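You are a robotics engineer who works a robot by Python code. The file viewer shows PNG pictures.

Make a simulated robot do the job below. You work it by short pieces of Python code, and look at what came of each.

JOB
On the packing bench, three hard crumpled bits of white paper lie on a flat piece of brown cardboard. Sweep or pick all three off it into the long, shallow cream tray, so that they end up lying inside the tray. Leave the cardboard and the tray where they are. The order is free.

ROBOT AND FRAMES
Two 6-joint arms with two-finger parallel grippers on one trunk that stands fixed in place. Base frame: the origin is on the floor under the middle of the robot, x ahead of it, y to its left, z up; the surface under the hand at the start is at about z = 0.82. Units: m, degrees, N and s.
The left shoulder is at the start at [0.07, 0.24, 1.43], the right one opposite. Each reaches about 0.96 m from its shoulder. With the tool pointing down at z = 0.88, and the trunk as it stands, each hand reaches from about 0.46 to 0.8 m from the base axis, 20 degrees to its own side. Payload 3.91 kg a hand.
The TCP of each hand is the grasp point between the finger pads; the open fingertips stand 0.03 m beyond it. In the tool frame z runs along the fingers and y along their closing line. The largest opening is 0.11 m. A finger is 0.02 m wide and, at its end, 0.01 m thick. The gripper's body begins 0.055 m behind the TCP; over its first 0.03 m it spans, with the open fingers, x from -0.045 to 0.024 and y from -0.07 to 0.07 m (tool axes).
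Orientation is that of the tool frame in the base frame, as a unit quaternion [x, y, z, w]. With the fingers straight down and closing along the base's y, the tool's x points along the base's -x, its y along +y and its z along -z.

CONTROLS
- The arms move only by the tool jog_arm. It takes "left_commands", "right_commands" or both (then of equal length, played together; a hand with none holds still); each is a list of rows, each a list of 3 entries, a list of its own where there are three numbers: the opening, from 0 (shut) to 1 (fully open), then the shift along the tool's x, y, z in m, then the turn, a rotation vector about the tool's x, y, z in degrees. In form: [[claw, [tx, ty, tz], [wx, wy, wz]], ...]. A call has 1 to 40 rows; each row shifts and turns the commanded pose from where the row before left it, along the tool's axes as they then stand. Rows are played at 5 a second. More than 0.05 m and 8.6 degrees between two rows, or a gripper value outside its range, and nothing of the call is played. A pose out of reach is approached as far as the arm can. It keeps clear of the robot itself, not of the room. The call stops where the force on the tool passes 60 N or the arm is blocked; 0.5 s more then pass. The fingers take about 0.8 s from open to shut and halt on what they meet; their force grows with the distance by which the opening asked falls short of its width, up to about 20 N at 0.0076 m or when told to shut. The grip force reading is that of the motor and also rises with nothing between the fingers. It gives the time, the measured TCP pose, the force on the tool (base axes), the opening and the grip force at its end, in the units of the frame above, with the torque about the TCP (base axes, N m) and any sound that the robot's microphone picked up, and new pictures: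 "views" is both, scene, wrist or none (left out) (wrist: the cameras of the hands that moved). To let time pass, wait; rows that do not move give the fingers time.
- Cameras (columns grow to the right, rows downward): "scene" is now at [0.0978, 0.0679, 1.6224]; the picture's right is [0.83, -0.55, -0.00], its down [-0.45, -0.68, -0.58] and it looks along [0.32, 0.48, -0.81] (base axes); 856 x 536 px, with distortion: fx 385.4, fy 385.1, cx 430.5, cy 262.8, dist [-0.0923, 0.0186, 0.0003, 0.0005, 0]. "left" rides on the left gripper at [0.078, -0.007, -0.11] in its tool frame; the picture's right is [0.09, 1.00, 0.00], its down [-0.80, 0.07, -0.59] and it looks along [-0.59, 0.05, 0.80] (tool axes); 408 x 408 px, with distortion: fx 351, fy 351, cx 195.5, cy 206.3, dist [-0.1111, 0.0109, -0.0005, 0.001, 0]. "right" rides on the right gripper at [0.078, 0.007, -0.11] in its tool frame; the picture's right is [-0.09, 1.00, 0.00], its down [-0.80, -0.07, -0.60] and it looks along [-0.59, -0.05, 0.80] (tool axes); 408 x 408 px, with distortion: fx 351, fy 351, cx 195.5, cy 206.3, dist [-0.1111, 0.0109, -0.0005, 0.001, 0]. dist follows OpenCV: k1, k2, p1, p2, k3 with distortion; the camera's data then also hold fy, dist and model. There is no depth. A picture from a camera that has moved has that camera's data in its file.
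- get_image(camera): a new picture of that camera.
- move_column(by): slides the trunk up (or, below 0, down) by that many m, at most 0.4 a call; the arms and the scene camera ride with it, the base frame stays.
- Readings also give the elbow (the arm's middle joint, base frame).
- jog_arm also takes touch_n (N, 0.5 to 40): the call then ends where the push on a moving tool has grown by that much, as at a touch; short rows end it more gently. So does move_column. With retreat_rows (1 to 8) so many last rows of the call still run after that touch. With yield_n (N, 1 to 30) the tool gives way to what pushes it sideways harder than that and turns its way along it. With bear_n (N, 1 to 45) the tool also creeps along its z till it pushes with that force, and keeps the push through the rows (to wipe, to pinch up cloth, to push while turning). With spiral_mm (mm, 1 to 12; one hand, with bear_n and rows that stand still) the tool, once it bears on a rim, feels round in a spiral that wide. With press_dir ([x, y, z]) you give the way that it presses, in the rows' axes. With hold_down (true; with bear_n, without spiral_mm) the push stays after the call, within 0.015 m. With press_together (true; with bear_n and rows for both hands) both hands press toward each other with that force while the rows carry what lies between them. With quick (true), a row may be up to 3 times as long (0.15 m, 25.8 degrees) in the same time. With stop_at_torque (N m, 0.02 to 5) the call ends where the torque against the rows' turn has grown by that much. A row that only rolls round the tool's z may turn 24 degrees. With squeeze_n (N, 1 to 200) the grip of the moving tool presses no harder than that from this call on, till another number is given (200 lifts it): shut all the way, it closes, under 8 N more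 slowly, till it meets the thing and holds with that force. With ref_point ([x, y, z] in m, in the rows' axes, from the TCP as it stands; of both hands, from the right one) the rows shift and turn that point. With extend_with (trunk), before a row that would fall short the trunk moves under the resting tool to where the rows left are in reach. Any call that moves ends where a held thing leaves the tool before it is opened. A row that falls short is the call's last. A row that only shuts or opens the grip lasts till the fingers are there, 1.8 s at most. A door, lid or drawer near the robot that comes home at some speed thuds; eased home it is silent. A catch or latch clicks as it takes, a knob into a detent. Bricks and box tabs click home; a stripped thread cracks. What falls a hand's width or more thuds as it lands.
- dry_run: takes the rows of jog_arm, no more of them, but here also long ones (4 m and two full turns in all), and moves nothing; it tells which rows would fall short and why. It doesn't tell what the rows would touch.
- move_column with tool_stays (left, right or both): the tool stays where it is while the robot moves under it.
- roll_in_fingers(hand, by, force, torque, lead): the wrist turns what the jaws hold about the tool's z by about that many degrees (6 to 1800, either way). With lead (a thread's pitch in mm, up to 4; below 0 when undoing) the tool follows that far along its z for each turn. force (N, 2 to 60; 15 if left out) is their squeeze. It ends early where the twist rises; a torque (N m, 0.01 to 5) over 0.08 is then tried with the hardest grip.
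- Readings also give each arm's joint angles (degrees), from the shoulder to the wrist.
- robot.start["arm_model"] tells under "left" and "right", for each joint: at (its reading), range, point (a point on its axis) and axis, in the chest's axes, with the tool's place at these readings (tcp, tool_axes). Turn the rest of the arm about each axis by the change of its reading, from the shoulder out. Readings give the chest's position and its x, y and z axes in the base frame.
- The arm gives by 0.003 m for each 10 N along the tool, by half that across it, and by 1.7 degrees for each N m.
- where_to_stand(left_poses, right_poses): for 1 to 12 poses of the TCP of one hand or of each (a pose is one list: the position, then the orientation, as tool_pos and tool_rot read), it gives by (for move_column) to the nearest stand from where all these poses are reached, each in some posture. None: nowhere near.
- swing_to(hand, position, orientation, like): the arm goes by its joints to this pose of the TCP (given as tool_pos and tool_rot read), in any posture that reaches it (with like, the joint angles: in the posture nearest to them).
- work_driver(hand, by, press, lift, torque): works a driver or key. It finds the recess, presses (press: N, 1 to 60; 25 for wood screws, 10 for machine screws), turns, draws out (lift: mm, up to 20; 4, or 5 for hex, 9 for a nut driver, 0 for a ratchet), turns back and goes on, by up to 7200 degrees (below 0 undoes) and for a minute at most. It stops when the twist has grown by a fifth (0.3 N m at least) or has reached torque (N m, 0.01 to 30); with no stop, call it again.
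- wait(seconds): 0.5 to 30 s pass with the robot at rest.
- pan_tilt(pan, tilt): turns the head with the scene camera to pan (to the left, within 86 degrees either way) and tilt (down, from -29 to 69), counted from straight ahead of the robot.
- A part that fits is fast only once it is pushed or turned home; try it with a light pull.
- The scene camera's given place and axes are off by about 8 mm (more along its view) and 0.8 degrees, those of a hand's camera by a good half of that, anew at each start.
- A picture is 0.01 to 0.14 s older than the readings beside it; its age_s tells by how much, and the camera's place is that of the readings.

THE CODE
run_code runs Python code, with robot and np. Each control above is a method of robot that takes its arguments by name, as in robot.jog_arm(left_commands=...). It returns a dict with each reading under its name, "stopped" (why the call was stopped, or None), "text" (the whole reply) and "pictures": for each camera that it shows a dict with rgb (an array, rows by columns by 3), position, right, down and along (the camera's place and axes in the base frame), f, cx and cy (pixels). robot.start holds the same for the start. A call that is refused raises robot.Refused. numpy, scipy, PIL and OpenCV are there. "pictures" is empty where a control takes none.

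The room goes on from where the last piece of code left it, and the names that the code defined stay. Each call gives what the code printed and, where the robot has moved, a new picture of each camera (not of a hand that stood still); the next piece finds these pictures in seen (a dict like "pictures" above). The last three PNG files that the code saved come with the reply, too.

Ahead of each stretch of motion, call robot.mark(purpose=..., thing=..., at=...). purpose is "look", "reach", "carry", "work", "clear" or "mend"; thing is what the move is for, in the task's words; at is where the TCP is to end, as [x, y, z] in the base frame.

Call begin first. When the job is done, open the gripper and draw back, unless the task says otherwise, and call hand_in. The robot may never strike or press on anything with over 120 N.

Request:
begin()

```text
The code runs in /workdir/runs/start0.
time_s: 0.0
left_tool_pos: [0.276, 0.4166, 1.0214]
left_tool_rot: [0.0, 1.0, -0.001, 0.0]
left_contact_force: [0.5, 0.3, -0.3]
left_torque: [-0.01, -0.03, 0.02]
left_grip_width: 0.11
left_gripper_force: 0.0
left_joint angles: [-41.7, 81.3, 0.0, 133.2, 54.0, -65.9, 47.7]
left_elbow: [0.0415, 0.6429, 1.3685]
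right_tool_pos: [0.7243, -0.2395, 1.1031]
right_tool_rot: [-0.001, 1.0, -0.001, -0.001]
right_contact_force: [-0.8, 0.0, 0.0]
right_torque: [-0.03, -0.04, -0.01]
right_grip_width: 0.11
right_gripper_force: 0.1
right_joint angles: [47.2, 0.0, 0.0, 66.9, 0.0, -114.0, -0.1]
right_elbow: [0.3865, -0.2394, 1.1643]
trunk travel left (down, up): [-0.925, 0.015]
chest position: [0.0039, 0.0028, 1.431]
chest axes: [[1.0, 0.0, -0.0026], [0.0, 1.0, -0.0013], [0.0026, 0.0013, 1.0]]
head pan, tilt: [56.4, 54.4]
at 0 s; pictures: scene, right, left
```

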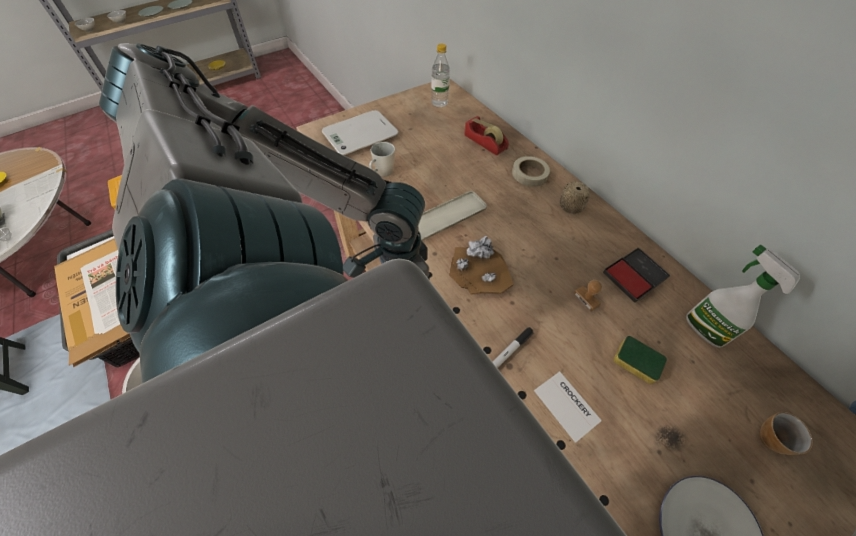

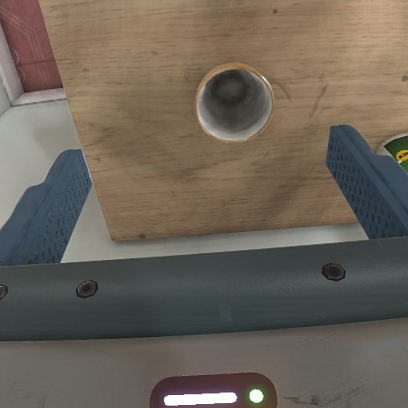

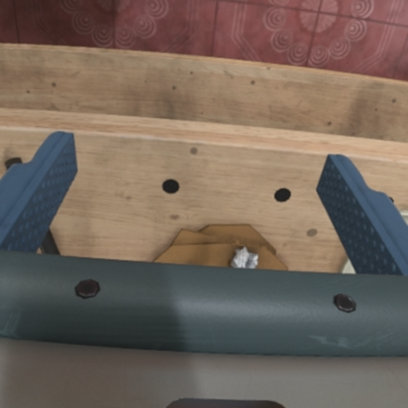

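```python
import cv2
from PIL import Image
print(robot.start.keys())
p=robot.start['pictures']['scene']
print({k:v for k,v in p.items() if k!='rgb'})
p2=robot.start['pictures']['left']
print({k:v for k,v in p2.items() if k!='rgb'})
im=Image.fromarray(p['rgb']).crop((380,160,560,320)).resize((1080,960),Image.BICUBIC); im.save('a.png')
print(robot.start['arm_model'])
```

```text
dict_keys(['stopped', 'text', 'time_s', 'left_tool_pos', 'left_tool_rot', 'left_contact_force', 'left_torque', 'left_grip_width', 'left_gripper_force', 'left_joint angles', 'left_elbow', 'right_tool_pos', 'right_tool_rot', 'right_contact_force', 'right_torque', 'right_grip_width', 'right_gripper_force', 'right_joint angles', 'right_elbow', 'trunk travel left (down, up)', 'chest position', 'chest axes', 'head pan, tilt', 'pictures', 'arm_model'])
{'position': array([0.0978, 0.0679, 1.6224]), 'right': array([ 0.8329, -0.5534, -0.0014]), 'down': array([-0.4512, -0.6776, -0.5807]), 'along': array([ 0.3204,  0.4844, -0.8141]), 'f': 385.4, 'cx': 430.5, 'cy': 262.8, 'fy': 385.1, 'dist': array([-0.0923,  0.0186,  0.0003,  0.0005,  0.    ]), 'model': 'radial', 'age_s': 0.039}
{'position': array([0.1999, 0.4107, 1.1318]), 'right': array([-0.0876,  0.9961, -0.0022]), 'down': array([0.8024, 0.0719, 0.5925]), 'along': array([ 0.5903,  0.0502, -0.8056]), 'f': 351.0, 'cx': 195.5, 'cy': 206.3, 'fy': 351.0, 'dist': array([-0.1111,  0.0109, -0.0005,  0.001 ,  0.    ]), 'model': 'radial', 'age_s': 0.052}
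{'left': {'at': [-41.65, 81.34, 0.0, 133.17, 53.98, -65.86, 47.74], 'range': [[-66.0, 170.0], [-23.0, 147.0], [0.0, 0.0], [2.0, 144.0], [-164.0, 164.0], [-115.0, 115.0], [-172.0, 172.0]], 'point': [[0.0663, 0.1639, 0.0011], [0.0663, 0.2381, 0.0012], [0.054, 0.3597, -0.0125], [0.0403, 0.6435, -0.0578], [0.1199, 0.5801, -0.1154], [0.2703, 0.4146, -0.215], [0.2705, 0.4147, -0.27]], 'axis': [[0.0, -1.0, -0.0013], [0.7489, 0.0009, -0.6627], [0.0, 0.0, 0.0], [-0.6551, -0.1496, -0.7406], [-0.6144, 0.6759, 0.407], [-0.7408, -0.6717, -0.003], [-0.0037, -0.0004, 1.0]], 'slides': [False, False, False, False, False, False, False], 'tcp': [0.271, 0.4147, -0.405], 'tool_axes': [[-1.0, 0.0011, -0.0037], [0.0011, 1.0, 0.0004], [0.0037, 0.0004, -1.0]]}, 'right': {'at': [47.16, 0.04, 0.0, 66.9, 0.01, -113.97, -0.08], 'range': [[-66.0, 170.0], [-23.0, 147.0], [0.0, 0.0], [2.0, 144.0], [-164.0, 164.0], [-115.0, 115.0], [-172.0, 172.0]], 'point': [[0.0663, -0.1677, 0.0006], [0.0663, -0.2419, 0.0005], [0.1567, -0.2419, -0.0829], [0.3812, -0.2418, -0.2628], [0.4945, -0.2419, -0.2338], [0.7177, -0.2421, -0.1334], [0.718, -0.242, -0.1884]], 'axis': [[0.0, -1.0, -0.0013], [-0.6781, 0.001, -0.735], [0.0, 0.0, 0.0], [-0.0005, -1.0, -0.0009], [0.9121, -0.0008, 0.41], [-0.0004, -1.0, -0.001], [0.0041, 0.001, -1.0]], 'slides': [False, False, False, False, False, False, False], 'tcp': [0.7185, -0.2419, -0.3234], 'tool_axes': [[-1.0, -0.001, -0.0042], [-0.001, 1.0, 0.001], [0.0041, 0.001, -1.0]]}}
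at 0 s; pictures: a.png
```

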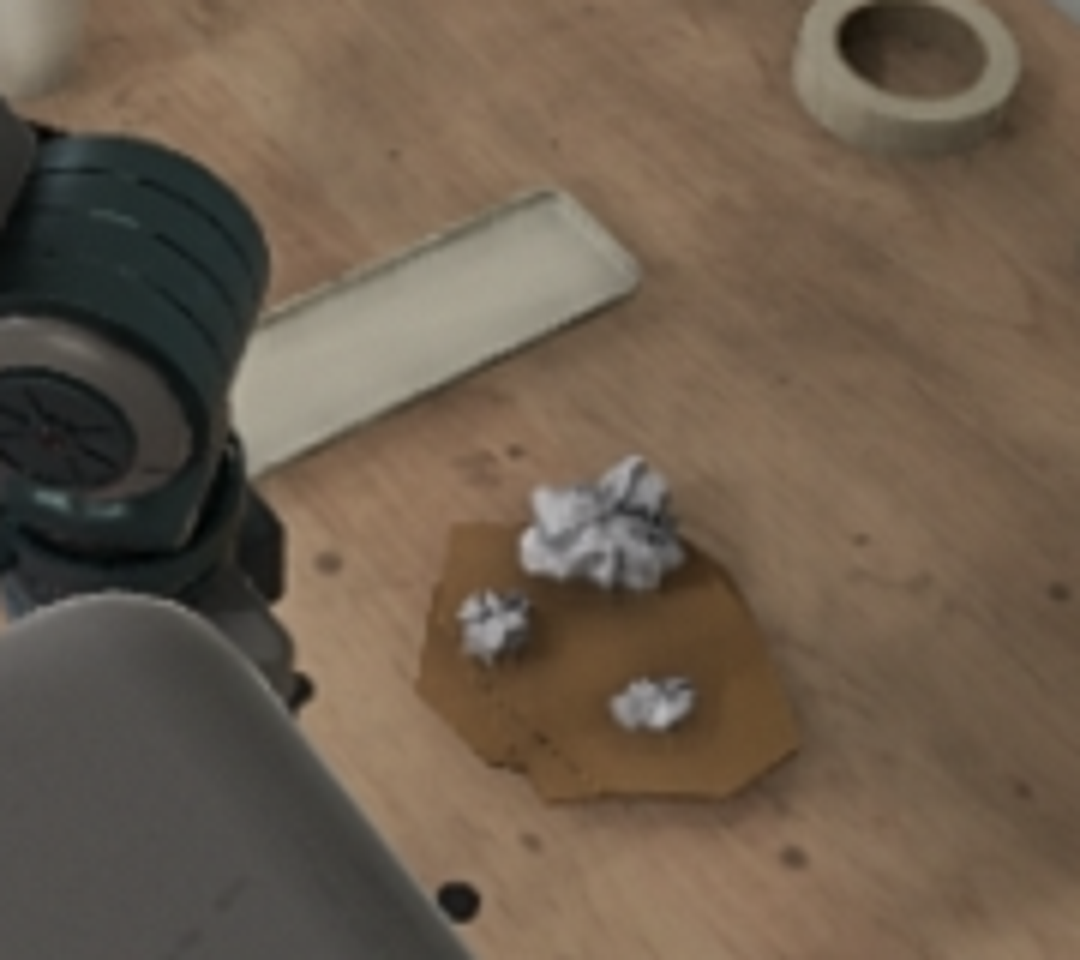

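```python
from scipy.spatial.transform import Rotation as R
def ray(p,u,v):
    K=np.array([[p['f'],0,p['cx']],[0,p.get('fy',p['f']),p['cy']],[0,0,1.]])
    n=cv2.undistortPointsIter(np.array([[[u,v]]],float),K,np.array(p['dist'],float),None,None,(3,100,1e-9))[0,0]
    d=n[0]*np.array(p['right'])+n[1]*np.array(p['down'])+np.array(p['along'])
    return np.array(p['position']),d/np.linalg.norm(d)
def bp(p,u,v,z):
    o,d=ray(p,u,v); return o+d*(z-o[2])/d[2]
def proj(p,X):
    X=np.atleast_2d(X)-p['position']
    c=np.stack([X@p['right'],X@p['down'],X@p['along']],1)
    K=np.array([[p['f'],0,p['cx']],[0,p.get('fy',p['f']),p['cy']],[0,0,1.]])
    return cv2.projectPoints(c,np.zeros(3),np.zeros(3),K,np.array(p['dist'],float))[0][:,0]
def tri(*rs):
    A=np.zeros((3,3));b=np.zeros(3)
    for o,d in rs:
        M=np.eye(3)-np.outer(d,d);A+=M;b+=M@o
    X=np.linalg.solve(A,b)
    return X,[float(np.linalg.norm(np.cross(X-o,d))) for o,d in rs]
def ortho(p,x0,x1,y0,y1,z,res=0.0005,grid=True):
    # picture: up = +x, left=+y
    xs=np.arange(x1,x0,-res); ys=np.arange(y1,y0,-res)
    X,Y=np.meshgrid(xs,ys,indexing='ij')
    P=np.stack([X.ravel(),Y.ravel(),np.full(X.size,z)],1)
    uv=proj(p,P).reshape(len(xs),len(ys),2).astype(np.float32)
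    im=cv2.remap(np.ascontiguousarray(p['rgb']),uv[...,0],uv[...,1],cv2.INTER_CUBIC)
    if grid:
        for x in np.arange(np.ceil(x0/0.05)*0.05,x1,0.05):
            r=int(round((x1-x)/res)); cv2.line(im,(0,r),(im.shape[1],r),(0,255,255),1); cv2.putText(im,'x%.2f'%x,(2,r-2),0,0.45,(255,255,0),1)
        for y in np.arange(np.ceil(y0/0.05)*0.05,y1,0.05):
            c=int(round((y1-y)/res)); cv2.line(im,(c,0),(c,im.shape[0]),(0,255,255),1); cv2.putText(im,'y%.2f'%y,(c+2,12),0,0.45,(255,255,0),1)
    return im
np.set_printoptions(precision=4,suppress=True)
S0=robot.start['pictures']['scene'];L0=robot.start['pictures']['left']
Image.fromarray(ortho(S0,0.25,0.75,0.25,0.85,0.82,0.0006)).save('a.png')
Image.fromarray(ortho(L0,0.25,0.75,0.25,0.85,0.82,0.0006)).save('b.png')
Image.fromarray(L0['rgb']).resize((1020,1020),Image.BICUBIC).save('c.png')
print(tri(ray(S0,462,264),ray(L0,245,259)))
print(tri(ray(S0,456,310),ray(L0,171,186)))
print(tri(ray(S0,429,274.5),ray(L0,283,195)))
print(tri(ray(S0,434.3,253.5),ray(L0,312,232)))
```

```text
(array([0.4651, 0.4842, 0.8551]), [0.005125963178255644, 0.005125963178255545])
(array([0.3907, 0.399 , 0.8296]), [0.00684575541131214, 0.0068457554113118425])
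(array([0.3863, 0.5108, 0.8414]), [0.005315448217153374, 0.005315448217153325])
(array([0.4282, 0.5518, 0.848 ]), [0.0038788137545084857, 0.0038788137545084957])
at 0 s; pictures: a.png, b.png, c.png
```

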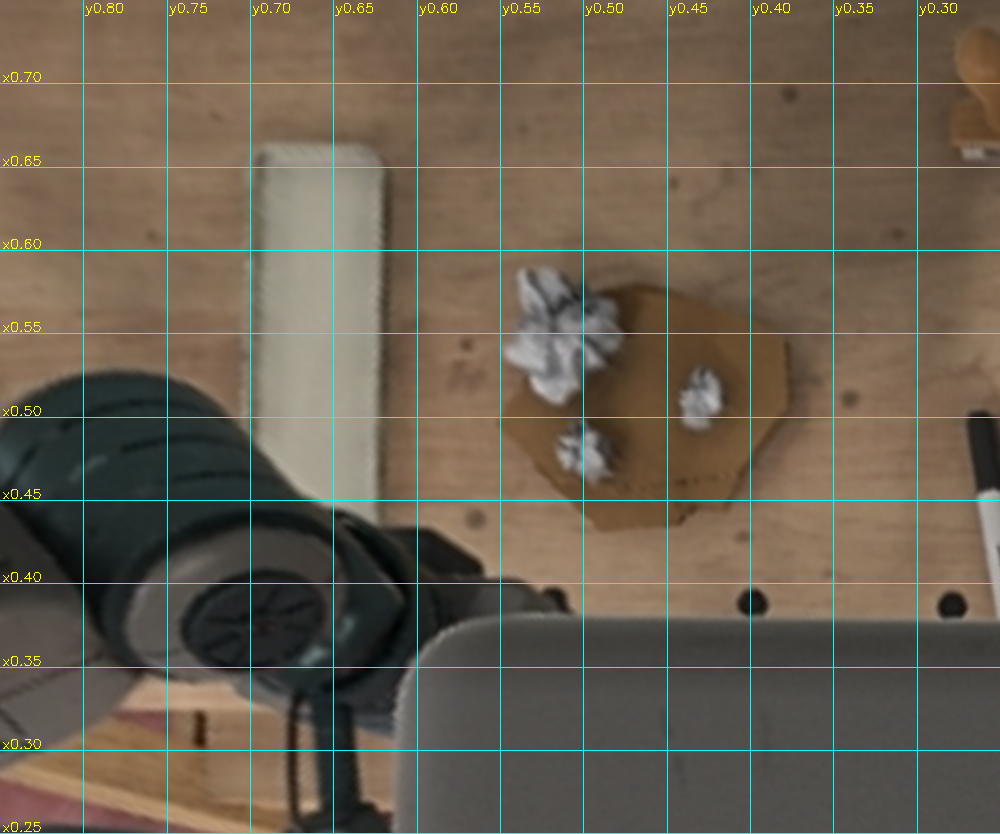

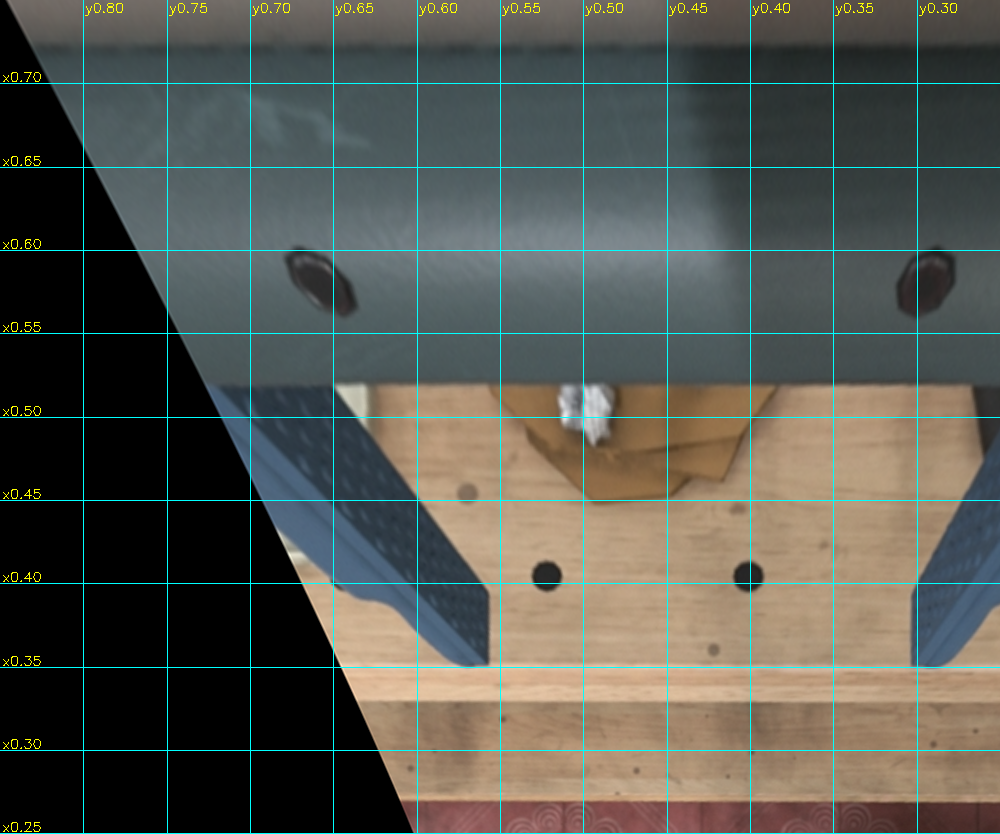

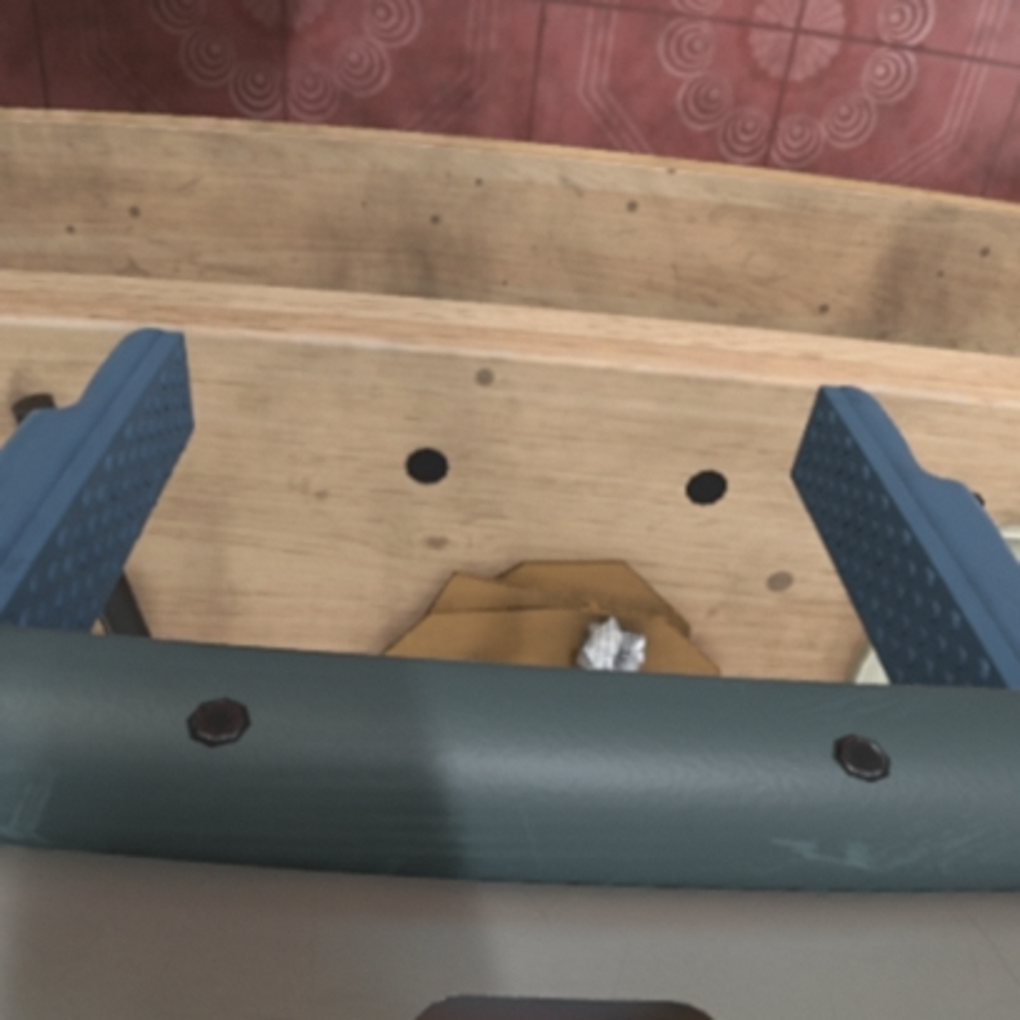

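```python
from scipy.spatial.transform import Slerp
R0=R.from_quat([0,1,0,0])
def Rz(yaw,lean=None):
    r=R.from_euler('z',yaw,degrees=True)*R0
    if lean is not None: r=R.from_rotvec(np.radians(lean))*r
    return r
for pos,yaw in [((0.49,0.49,0.855),0),((0.54,0.5,0.855),0),((0.54,0.5,0.855),90),((0.46,0.66,0.86),0),((0.5,0.66,0.86),45),((0.53,0.66,0.86),90),((0.56,0.66,0.86),90),((0.58,0.66,0.86),90),((0.60,0.66,0.86),90)]:
    r=robot.where_to_stand(left_poses=[list(pos)+list(Rz(yaw).as_quat())])
    print(pos,yaw,r['text'])
```

```text
(0.49, 0.49, 0.855) 0 by: 0.0
(0.54, 0.5, 0.855) 0 by: -0.1
(0.54, 0.5, 0.855) 90 by: -0.1
(0.46, 0.66, 0.86) 0 by: -0.2
(0.5, 0.66, 0.86) 45 by: -0.3
(0.53, 0.66, 0.86) 90 by: -0.3
(0.56, 0.66, 0.86) 90 by: -0.3
(0.58, 0.66, 0.86) 90 by: -0.3
(0.6, 0.66, 0.86) 90 by: -0.3
at 0 s; pictures: scene
```

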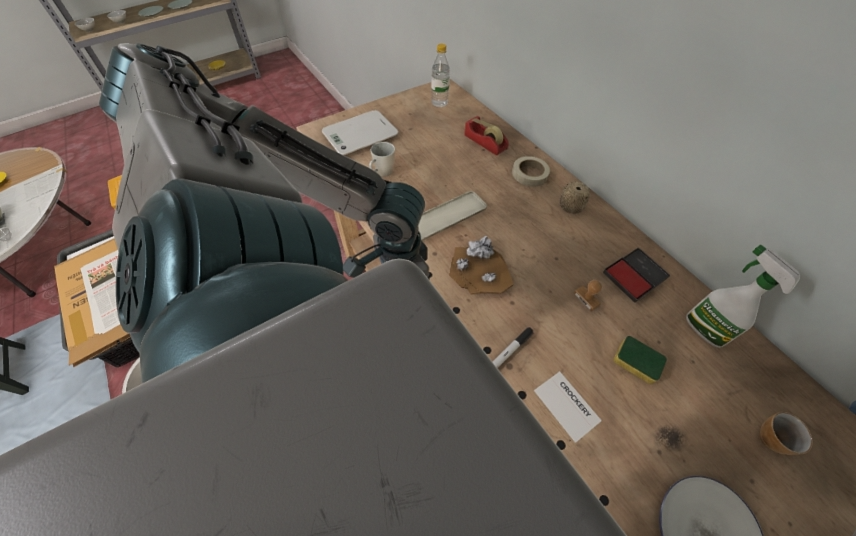

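```python
from scipy.optimize import least_squares
AM=robot.start['arm_model']
st=robot.start
def fk(q,hand='left',chest=None):
    m=AM[hand]; Rm=np.eye(3); t=np.zeros(3); pts=[]
    for i in range(7):
        a=np.array(m['axis'][i]);p=np.array(m['point'][i])
        pts.append(Rm@p+t)
        if np.linalg.norm(a)<0.5: continue
        Ri=R.from_rotvec(a/np.linalg.norm(a)*np.radians(q[i]-m['at'][i])).as_matrix()
        t=Rm@(p-Ri@p)+t; Rm=Rm@Ri
    c=np.array(st['chest position']) if chest is None else chest
    C=np.array(st['chest axes']).T
    return C@(Rm@np.array(m['tcp'])+t)+c, C@Rm@np.array(m['tool_axes']).T, np.array(pts)@C.T+c
def ik(pos,rot,q0,dz=0,hand='left'):
    c=np.array(st['chest position'])+[0,0,dz]
    idx=[0,1,3,4,5,6]; rg=np.array(AM[hand]['range'])[idx]
    def f(x):
        q=np.zeros(7);q[idx]=x
        p,Rm,_=fk(q,hand,c)
        return np.r_[p-pos,0.2*(R.from_matrix(Rm)*rot.inv()).as_rotvec()]
    s=least_squares(f,np.clip(np.array(q0)[idx],rg[:,0]+.1,rg[:,1]-.1),bounds=(rg[:,0],rg[:,1]))
    q=np.zeros(7);q[idx]=s.x
    return q,np.linalg.norm(s.fun),fk(q,hand,c)[2][3]
q0=st['left_joint angles']
print(fk(q0)[:2])
def long_rows(p0,r0,wps,g=1):
    rows=[];p=np.array(p0);r=r0
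    for pos,rot in wps:
        rows.append([g,list(map(float,r.inv().apply(np.array(pos)-p))),list(map(float,(r.inv()*rot).as_rotvec(degrees=True)))])
        p=np.array(pos);r=rot
    return rows
for pos,yaw in [((0.49,0.49,0.95),0),((0.49,0.49,0.855),0),((0.54,0.5,0.855),0),((0.54,0.5,0.855),90),((0.46,0.66,0.86),0),((0.5,0.66,0.86),45),((0.53,0.66,0.86),90),((0.56,0.66,0.86),90),((0.58,0.66,0.86),90)]:
    for dz in (0,-0.1):
        q,e,el=ik(np.array(pos),Rz(yaw),q0,dz); print(pos,yaw,dz,q.round(0),round(e,4),el)
    r=robot.dry_run(left_commands=long_rows(st['left_tool_pos'],R.from_quat(st['left_tool_rot']),[((0.49,0.49,0.95),Rz(yaw)),(pos,Rz(yaw))]))
    print(r['text'])
```

```text
(array([0.2732, 0.4167, 1.0246]), array([[-1.    ,  0.0016, -0.0004],
       [ 0.0016,  1.    , -0.0015],
       [ 0.0004, -0.0015, -1.    ]]))
(0.49, 0.49, 0.95) 0 0 [  7.  36.   0.  91.  36. -98.   1.] 0.0 [0.1312 0.4824 1.1055]
(0.49, 0.49, 0.95) 0 -0.1 [  11.   43.    0.  101.   45. -108.    8.] 0.0 [0.1446 0.5215 1.0415]
every row is in reach
(0.49, 0.49, 0.855) 0 0 [  7.  30.   0.  78.  30. -87.  -6.] 0.0 [0.1342 0.4443 1.081 ]
(0.49, 0.49, 0.855) 0 -0.1 [  7.  36.   0.  92.  37. -99.   1.] 0.0 [0.1315 0.4845 1.007 ]
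every row is in reach
(0.54, 0.5, 0.855) 0 0 [ 16.  27.   0.  68.  26. -86. -10.] 0.0 [0.189  0.4294 1.0869]
(0.54, 0.5, 0.855) 0 -0.1 [ 16.  33.   0.  82.  32. -99.  -4.] 0.0 [0.1837 0.4622 1.0051]
every row is in reach
(0.54, 0.5, 0.855) 90 0 [ 16.  27.   0.  68.  26. -86.  80.] 0.0 [0.1889 0.4294 1.0869]
(0.54, 0.5, 0.855) 90 -0.1 [ 16.  33.   0.  82.  32. -99.  86.] 0.0 [0.1837 0.4622 1.0051]
every row is in reach
(0.46, 0.66, 0.86) 0 0 [ 10.  44.   0.  60.  44. -78. -21.] 0.0 [0.1394 0.5232 1.1419]
(0.46, 0.66, 0.86) 0 -0.1 [  5.  53.   0.  74.  53. -86. -12.] 0.0 [0.1135 0.5678 1.0872]
every row is in reach
(0.5, 0.66, 0.86) 45 0 [ 18.  40.   0.  51.  39. -78.  21.] 0.0 [0.1871 0.5052 1.1402]
(0.5, 0.66, 0.86) 45 -0.1 [ 15.  48.   0.  67.  46. -89.  29.] 0.0 [0.1591 0.5442 1.0698]
every row is in reach
(0.53, 0.66, 0.86) 90 0 [ 25.  38.   0.  44.  35. -77.  63.] 0.0 [0.226  0.492  1.1468]
(0.53, 0.66, 0.86) 90 -0.1 [ 21.  44.   0.  61.  41. -90.  70.] 0.0 [0.1951 0.5273 1.0655]
every row is in reach
(0.56, 0.66, 0.86) 90 0 [ 33.  36.   0.  33.  30. -74.  60.] 0.0 [0.2694 0.479  1.1632]
(0.56, 0.66, 0.86) 90 -0.1 [ 28.  41.   0.  54.  36. -90.  67.] 0.0 [0.2321 0.5111 1.0685]
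every row is in reach
(0.58, 0.66, 0.86) 90 0 [ 40.  34.   0.  23.  27. -71.  57.] 0.0 [0.3046 0.4704 1.1849]
(0.58, 0.66, 0.86) 90 -0.1 [ 33.  39.   0.  49.  32. -89.  65.] 0.0 [0.2575 0.5007 1.075 ]
every row is in reach
at 0 s; pictures: scene
```

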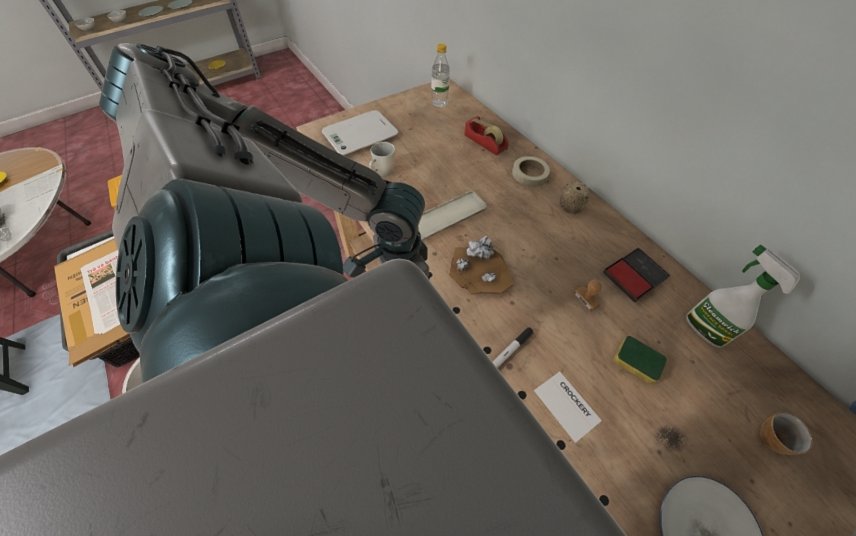

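```python
cur=dict(robot.start)
def pose(): return np.array(cur['left_tool_pos']),R.from_quat(cur['left_tool_rot'])
def rows_from(ps,rs,gs):
    p,r=pose();rows=[]
    for pos,rot,g in zip(ps,rs,gs):
        rows.append([float(np.clip(g,0,1)),list(map(float,r.inv().apply(np.array(pos)-p))),list(map(float,(r.inv()*rot).as_rotvec(degrees=True)))])
        p=np.array(pos);r=rot
    return rows
def ease(n): 
    t=np.arange(1,n+1)/n; return 0.5-0.5*np.cos(np.pi*t)
def line(pos,rot,g0,g1=None,step=0.035,astep=7.5,n=None):
    p,r=pose();pos=np.array(pos); g1=g0 if g1 is None else g1
    if n is None: n=max(2,int(np.ceil(1.57*max(np.linalg.norm(pos-p)/step,np.degrees((r.inv()*rot).magnitude())/astep))))
    s=ease(n); sl=Slerp([0,1],R.concatenate([r,rot]))
    return rows_from([p+(pos-p)*k for k in s],[sl(min(k,1)) for k in s],[g0+(g1-g0)*min(1,k*1.6) for k in s])
def jog(rows,**k):
    global cur
    r=robot.jog_arm(left_commands=rows,**k); cur=r
    print('stop',r['stopped'],'pos',r['left_tool_pos'],'rot',r['left_tool_rot'],'F',r['left_contact_force'],'w',r['left_grip_width'],'gf',r['left_gripper_force'],'t',r['time_s'])
    for l in r['text'].split('\n'):
        if 'sound' in l.lower() or 'heard' in l.lower(): print(l)
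    return r
tgt=[0.47,0.49,0.95]
robot.mark(purpose='reach',thing='nearest crumpled bit of paper',at=tgt)
r=jog(line(tgt,Rz(0),1),views='both')
L1=r['pictures']['left'];S1=r['pictures']['scene']
Image.fromarray(L1['rgb']).resize((1020,1020),Image.BICUBIC).save('a.png')
Image.fromarray(ortho(L1,0.35,0.72,0.3,0.78,0.82,0.0005)).save('b.png')
Image.fromarray(ortho(S1,0.35,0.72,0.3,0.78,0.82,0.0005)).save('c.png')
```

```text
stop None pos [0.4697, 0.4926, 0.9514] rot [0.0, 1.0, -0.002, 0.0] F [-0.5, -0.3, 0.6] w 0.11 gf 0.1 t 3.1
at 3 s; pictures: scene, left, a.png, b.png, c.png
```

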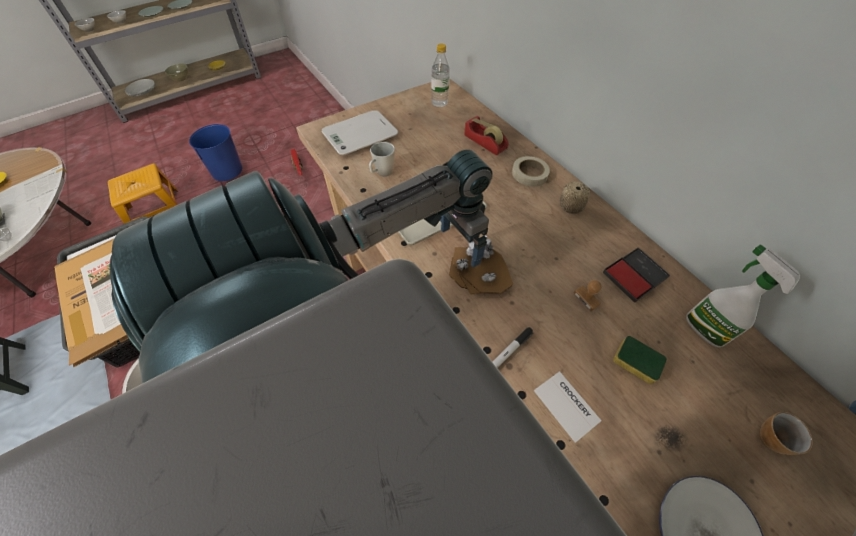

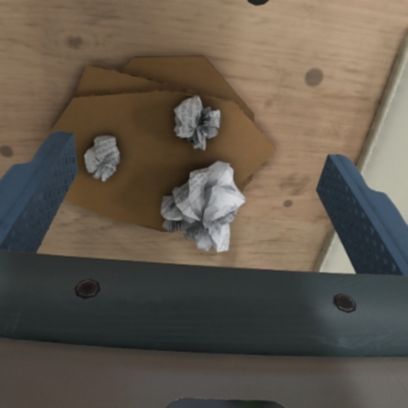

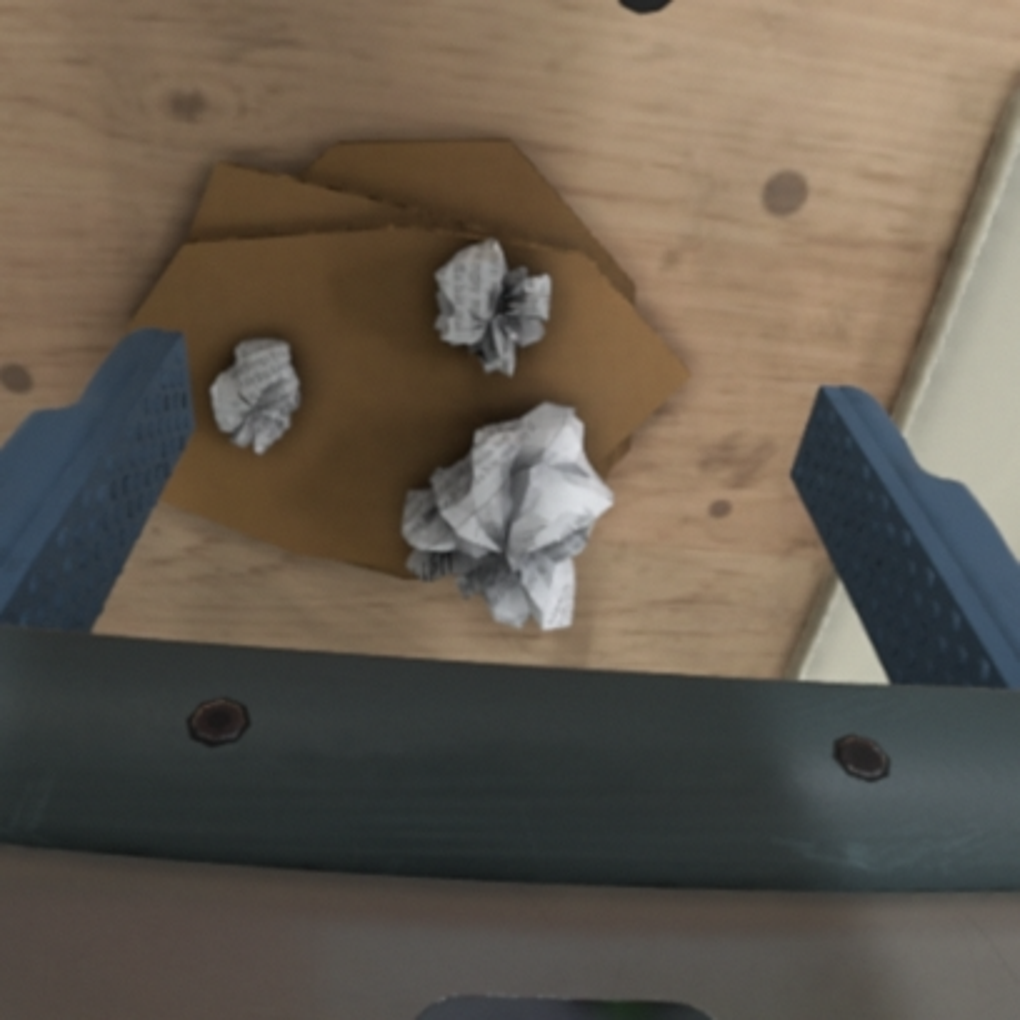

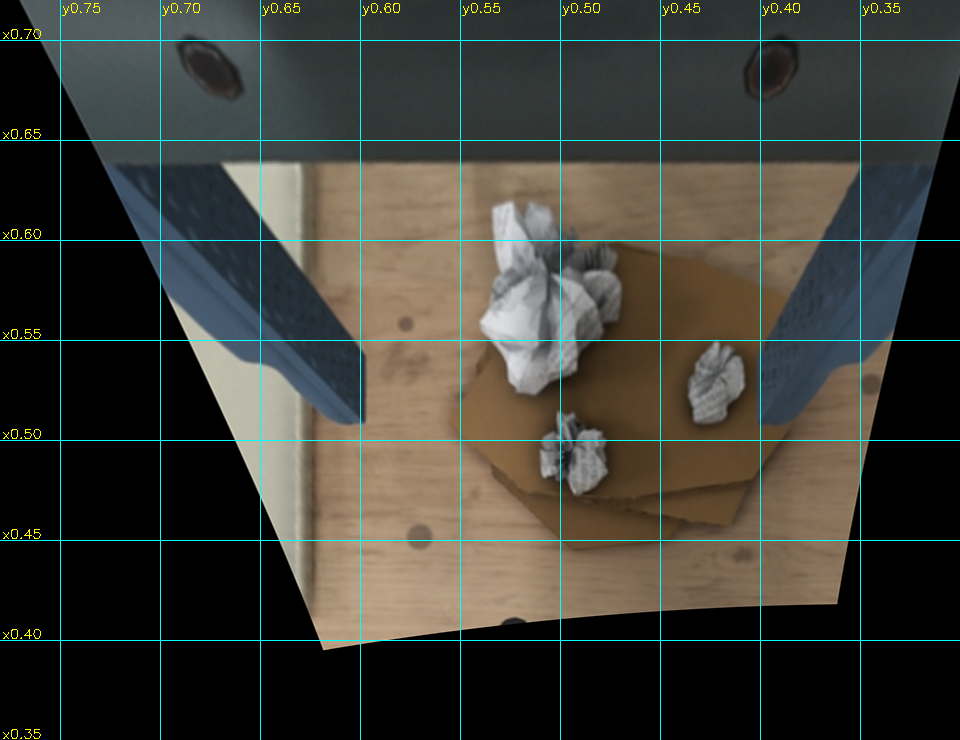

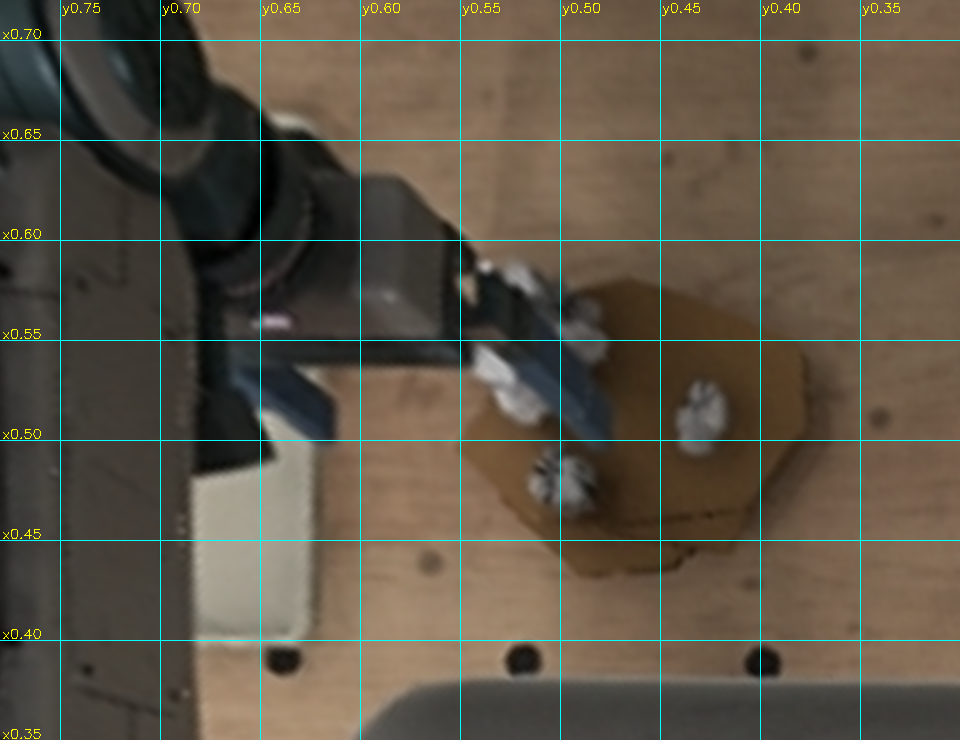

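```python
def q(u,v): return ((u+.5)/2.5-.5,(v+.5)/2.5-.5)
p,r=pose()
tips=np.array([[0.01,-0.055,0.03],[-0.01,-0.055,0.03],[0.01,0.055,0.03],[-0.01,0.055,0.03]])
print((proj(L1,p+r.apply(tips))+.5)*2.5-.5)
pairs={'knot':((779,581),(785,192)),'knot2':((436,542),(187,105)),'c1':((455,572),(217,163)),'c2':((524,562),(340,143)),'c3':((625,562),(510,140)),'c4':((428,612),(188,243)),'Atop':((611,617),(493,239)),'Ar':((645,637),(550,277))}
for k,(a,b) in pairs.items(): print(k,tri(ray(L0,*q(*a)),ray(L1,*q(*b))))
print(proj(S1,p+r.apply(tips)))
im=Image.fromarray(S1['rgb']).crop((400,190,530,310)).resize((1040,960),Image.BICUBIC); a=np.array(im)
for u,v in proj(S1,p+r.apply(tips)): cv2.circle(a,(int((u+.5-400)*8),int((v+.5-190)*8)),4,(255,0,0),-1)
Image.fromarray(a).save('a.png')
Image.fromarray(L0['rgb']).crop((140,170,330,280)).resize((1140,660),Image.BICUBIC).save('b.png')
```

```text
[[188.8583 334.6653]
 [199.9995 432.7847]
 [805.0108 383.4216]
 [775.2651 475.1411]]
knot (array([0.4505, 0.5682, 0.8241]), [0.0007548766084017686, 0.0007548766084018047])
knot2 (array([0.4427, 0.4083, 0.8216]), [0.0010855318358523743, 0.001085531835852198])
c1 (array([0.4557, 0.4172, 0.8266]), [0.00045237337745001655, 0.00045237337744991497])
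c2 (array([0.4495, 0.4487, 0.8233]), [0.0010779150371103537, 0.0010779150371102626])
c3 (array([0.4444, 0.4934, 0.8252]), [0.00042593543136868346, 0.000425935431368617])
c4 (array([0.4779, 0.4072, 0.8292]), [0.0016807636776644483, 0.0016807636776643247])
Atop (array([0.4675, 0.4904, 0.8367]), [0.0011378552868510222, 0.001137855286850759])
Ar (array([0.4744, 0.5065, 0.8415]), [0.0006178441250405672, 0.0006178441250405184])
[[473.8125 259.7981]
 [480.8312 255.8387]
 [445.7842 228.8768]
 [452.6042 225.3685]]
at 3 s; pictures: a.png, b.png
```

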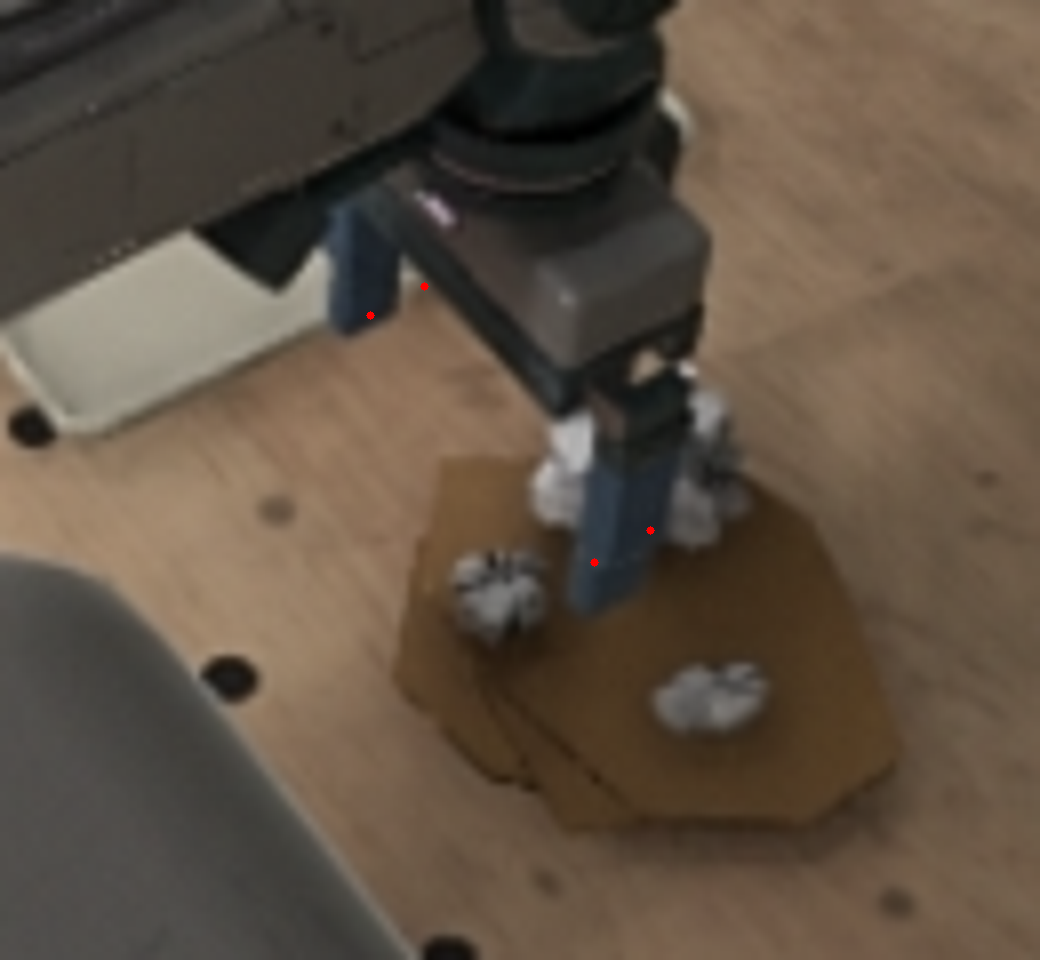

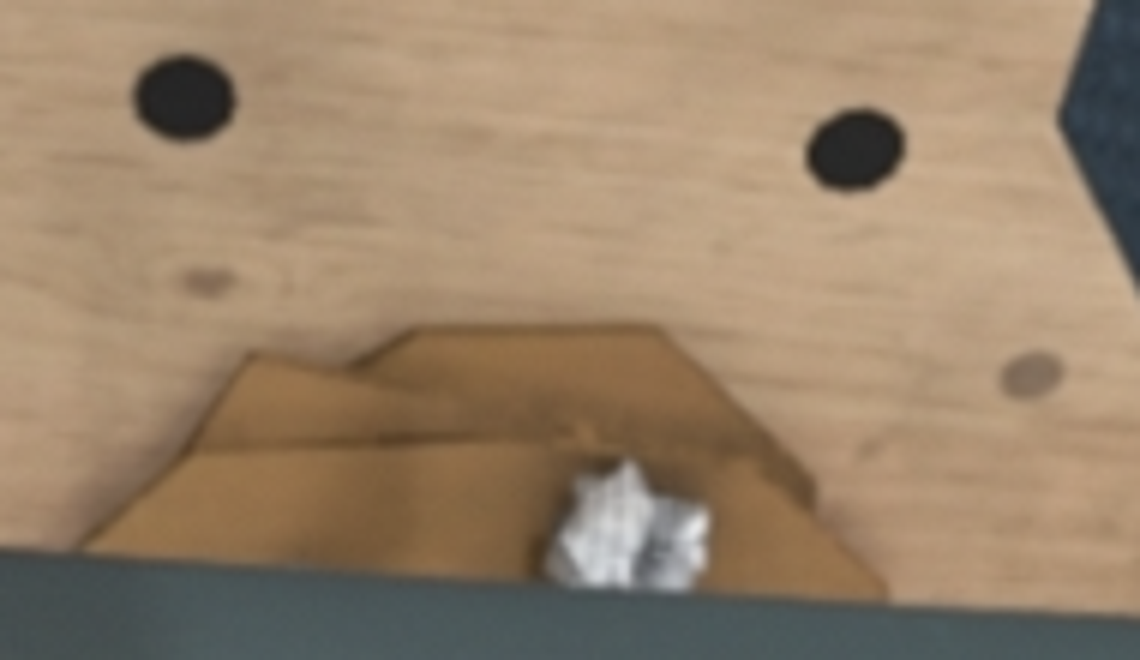

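```python
def corr(pic,x):
    B=np.array([pic['right'],pic['down'],pic['along']]).T
    B2=B@R.from_rotvec(x[3:6]).as_matrix()
    d=dict(pic); d['position']=np.array(pic['position'])+B@x[:3]; d['right'],d['down'],d['along']=B2.T
    return d
P1,R1=pose()
obs=np.array([q(184,333),q(193,428),q(822,387),q(791,472)])
keys=list(pairs)
def f(x):
    a=corr(L0,x);b=corr(L1,x)
    res=list(((proj(b,P1+R1.apply(tips))-obs)/1.5).ravel())
    res+=list(x[:3]/[.003,.003,.005])+list(x[3:6]/np.radians(.4))
    for i,k in enumerate(keys):
        X=x[6+3*i:9+3*i]
        res+=list((proj(a,X)[0]-q(*pairs[k][0]))/0.8)+list((proj(b,X)[0]-q(*pairs[k][1]))/0.8)
    res.append((x[8]-x[11])/0.0003)
    return res
x0=np.r_[np.zeros(6),np.concatenate([tri(ray(L0,*q(*pairs[k][0])),ray(L1,*q(*pairs[k][1])))[0] for k in keys])]
s=least_squares(f,x0,x_scale=0.001); XC=s.x[:6]; print(XC[:3],np.degrees(XC[3:]),s.cost); print(s.x[6:].reshape(-1,3))
L1c=corr(L1,XC)
zt=s.x[8]
# scene correction from bench features
fe=[(bp(L1c,*q(785,192),zt),(434.2,253.3)),(bp(L1c,*q(187,105),zt),(468.1,299.9)),(bp(L1c,*q(720,509),zt),(465.4,235.0)),(bp(L1c,*q(15,378),zt),(511.8,302.5)),(bp(corr(L0,XC),*q(427,466),zt),(456,309.8))]
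def g(x):
    c=corr(S0,x); res=list(x[:3]/.006)+list(x[3:]/np.radians(.6))
    for X,uv in fe: res+=list((proj(c,X)[0]-uv)/0.4)
    return res
s2=least_squares(g,np.zeros(6),x_scale=.001); XS=s2.x; print(XS,s2.cost)
S0c=corr(S0,XS);S1c=corr(S1,XS)
Image.fromarray(ortho(L1c,0.42,0.62,0.38,0.58,0.838,0.00025)).save('a.png')
Image.fromarray(ortho(S0c,0.42,0.62,0.38,0.58,0.838,0.00025)).save('b.png')
Image.fromarray(np.hstack([ortho(S0c,0.35,0.72,0.55,0.78,0.828,0.0005),ortho(S1c,0.35,0.72,0.55,0.78,0.828,0.0005)])).save('c.png')
```

```text
[-0.0017  0.0003  0.0055] [ 0.266   0.297  -0.2701] 6.683078524535577
[[0.453  0.5692 0.8167]
 [0.4452 0.4082 0.8167]
 [0.4584 0.4169 0.8214]
 [0.452  0.4486 0.8176]
 [0.4469 0.4932 0.8192]
 [0.4805 0.4075 0.8237]
 [0.4701 0.4907 0.8306]
 [0.4772 0.5067 0.8352]]
[ 0.0043 -0.0038  0.0038  0.0037  0.0059 -0.0177] 2.742978807170192
at 3 s; pictures: a.png, b.png, c.png
```

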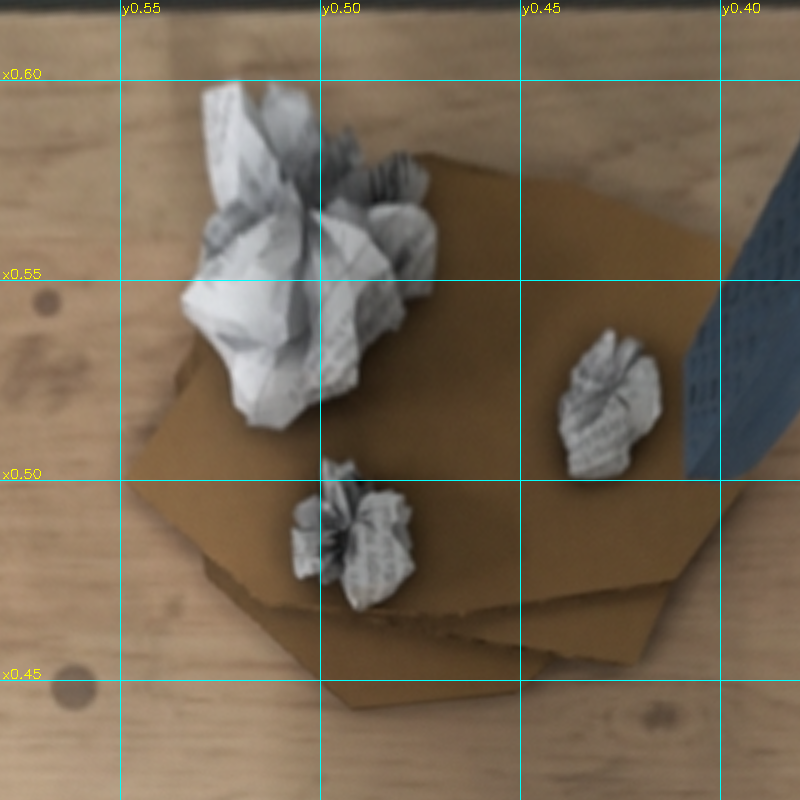

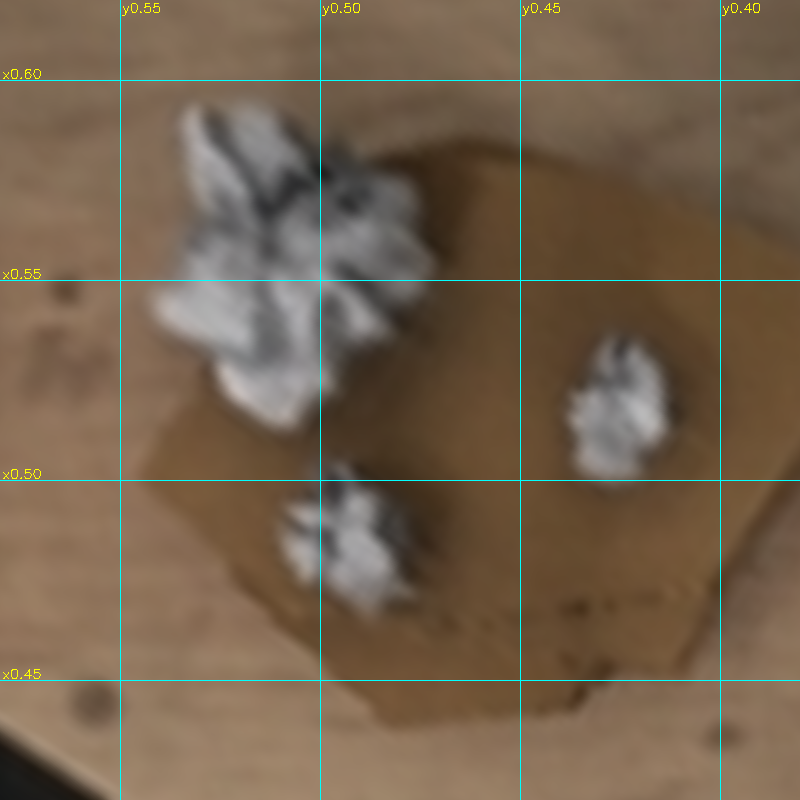

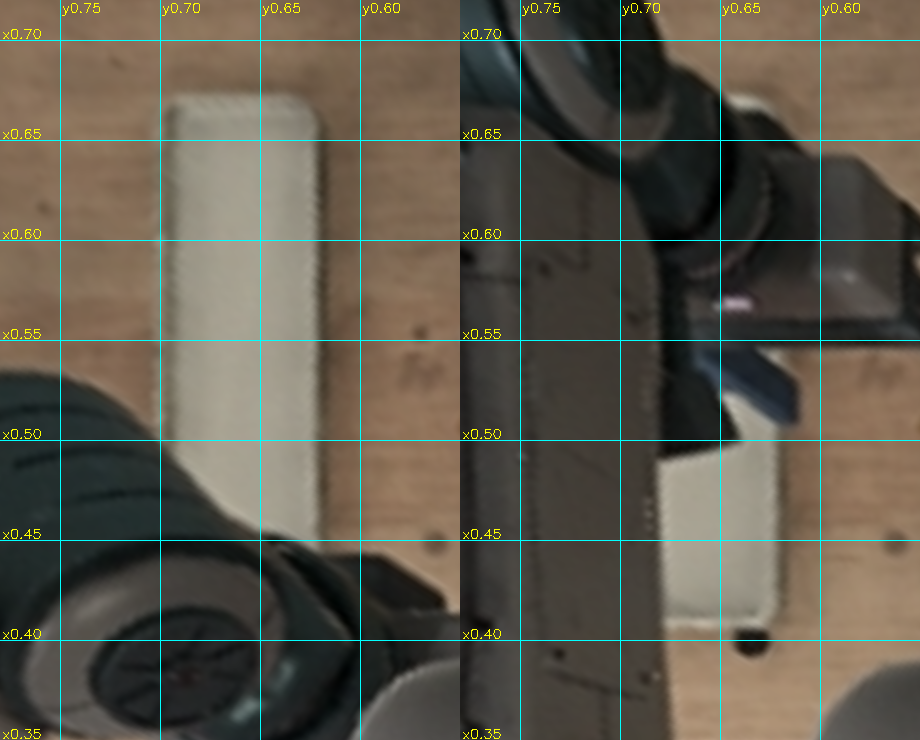

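```python
def spline_rows(wps,rot,g0,g1=None,step=0.035,astep=7.5,n=None,gspan=(0,0.6),rspan=(0,0.85)):
    # smooth (Bezier) path from the present pose over control points
    from scipy.special import comb
    p,r=pose(); C=np.array([p]+[np.array(w,float) for w in wps]); m=len(C)-1; g1=g0 if g1 is None else g1
    t=np.linspace(0,1,400); B=sum(comb(m,i)*(t**i*(1-t)**(m-i))[:,None]*C[i] for i in range(m+1))
    L=np.r_[0,np.cumsum(np.linalg.norm(np.diff(B,axis=0),axis=1))]
    ang=np.degrees((r.inv()*rot).magnitude())
    if n is None: n=max(3,int(np.ceil(1.57*max(L[-1]/step,ang/astep/(rspan[1]-rspan[0])))))
    s=ease(n); ps=np.stack([np.interp(s*L[-1],L,B[:,k]) for k in range(3)],1)
    sl=Slerp([0,1],R.concatenate([r,rot])); u=lambda k,sp: float(np.clip((k-sp[0])/(sp[1]-sp[0]),0,1))
    global last_path; last_path=ps
    return rows_from(ps,[sl(u(k,rspan)) for k in s],[g0+(g1-g0)*u(k,gspan) for k in s])
tgt=[0.485,0.492,0.860]
robot.mark(purpose='reach',thing='nearest crumpled bit of paper',at=tgt)
r=jog(spline_rows([[0.485,0.492,0.92],tgt],Rz(0),1,0.5,n=8),views='both')
L2=r['pictures']['left'];S2=r['pictures']['scene']
Image.fromarray(L2['rgb']).resize((1020,1020),Image.BICUBIC).save('a.png')
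Image.fromarray(ortho(corr(L2,XC),0.42,0.62,0.38,0.58,0.838,0.00025)).save('b.png')
Image.fromarray(S2['rgb']).crop((400,190,530,310)).resize((1040,960),Image.BICUBIC).save('c.png')
```

```text
stop None pos [0.4831, 0.4908, 0.8611] rot [0.001, 1.0, 0.001, 0.0] F [0.0, 0.0, 0.7] w 0.055 gf 0.0 t 5.2
at 5 s; pictures: scene, left, a.png, b.png, c.png
```

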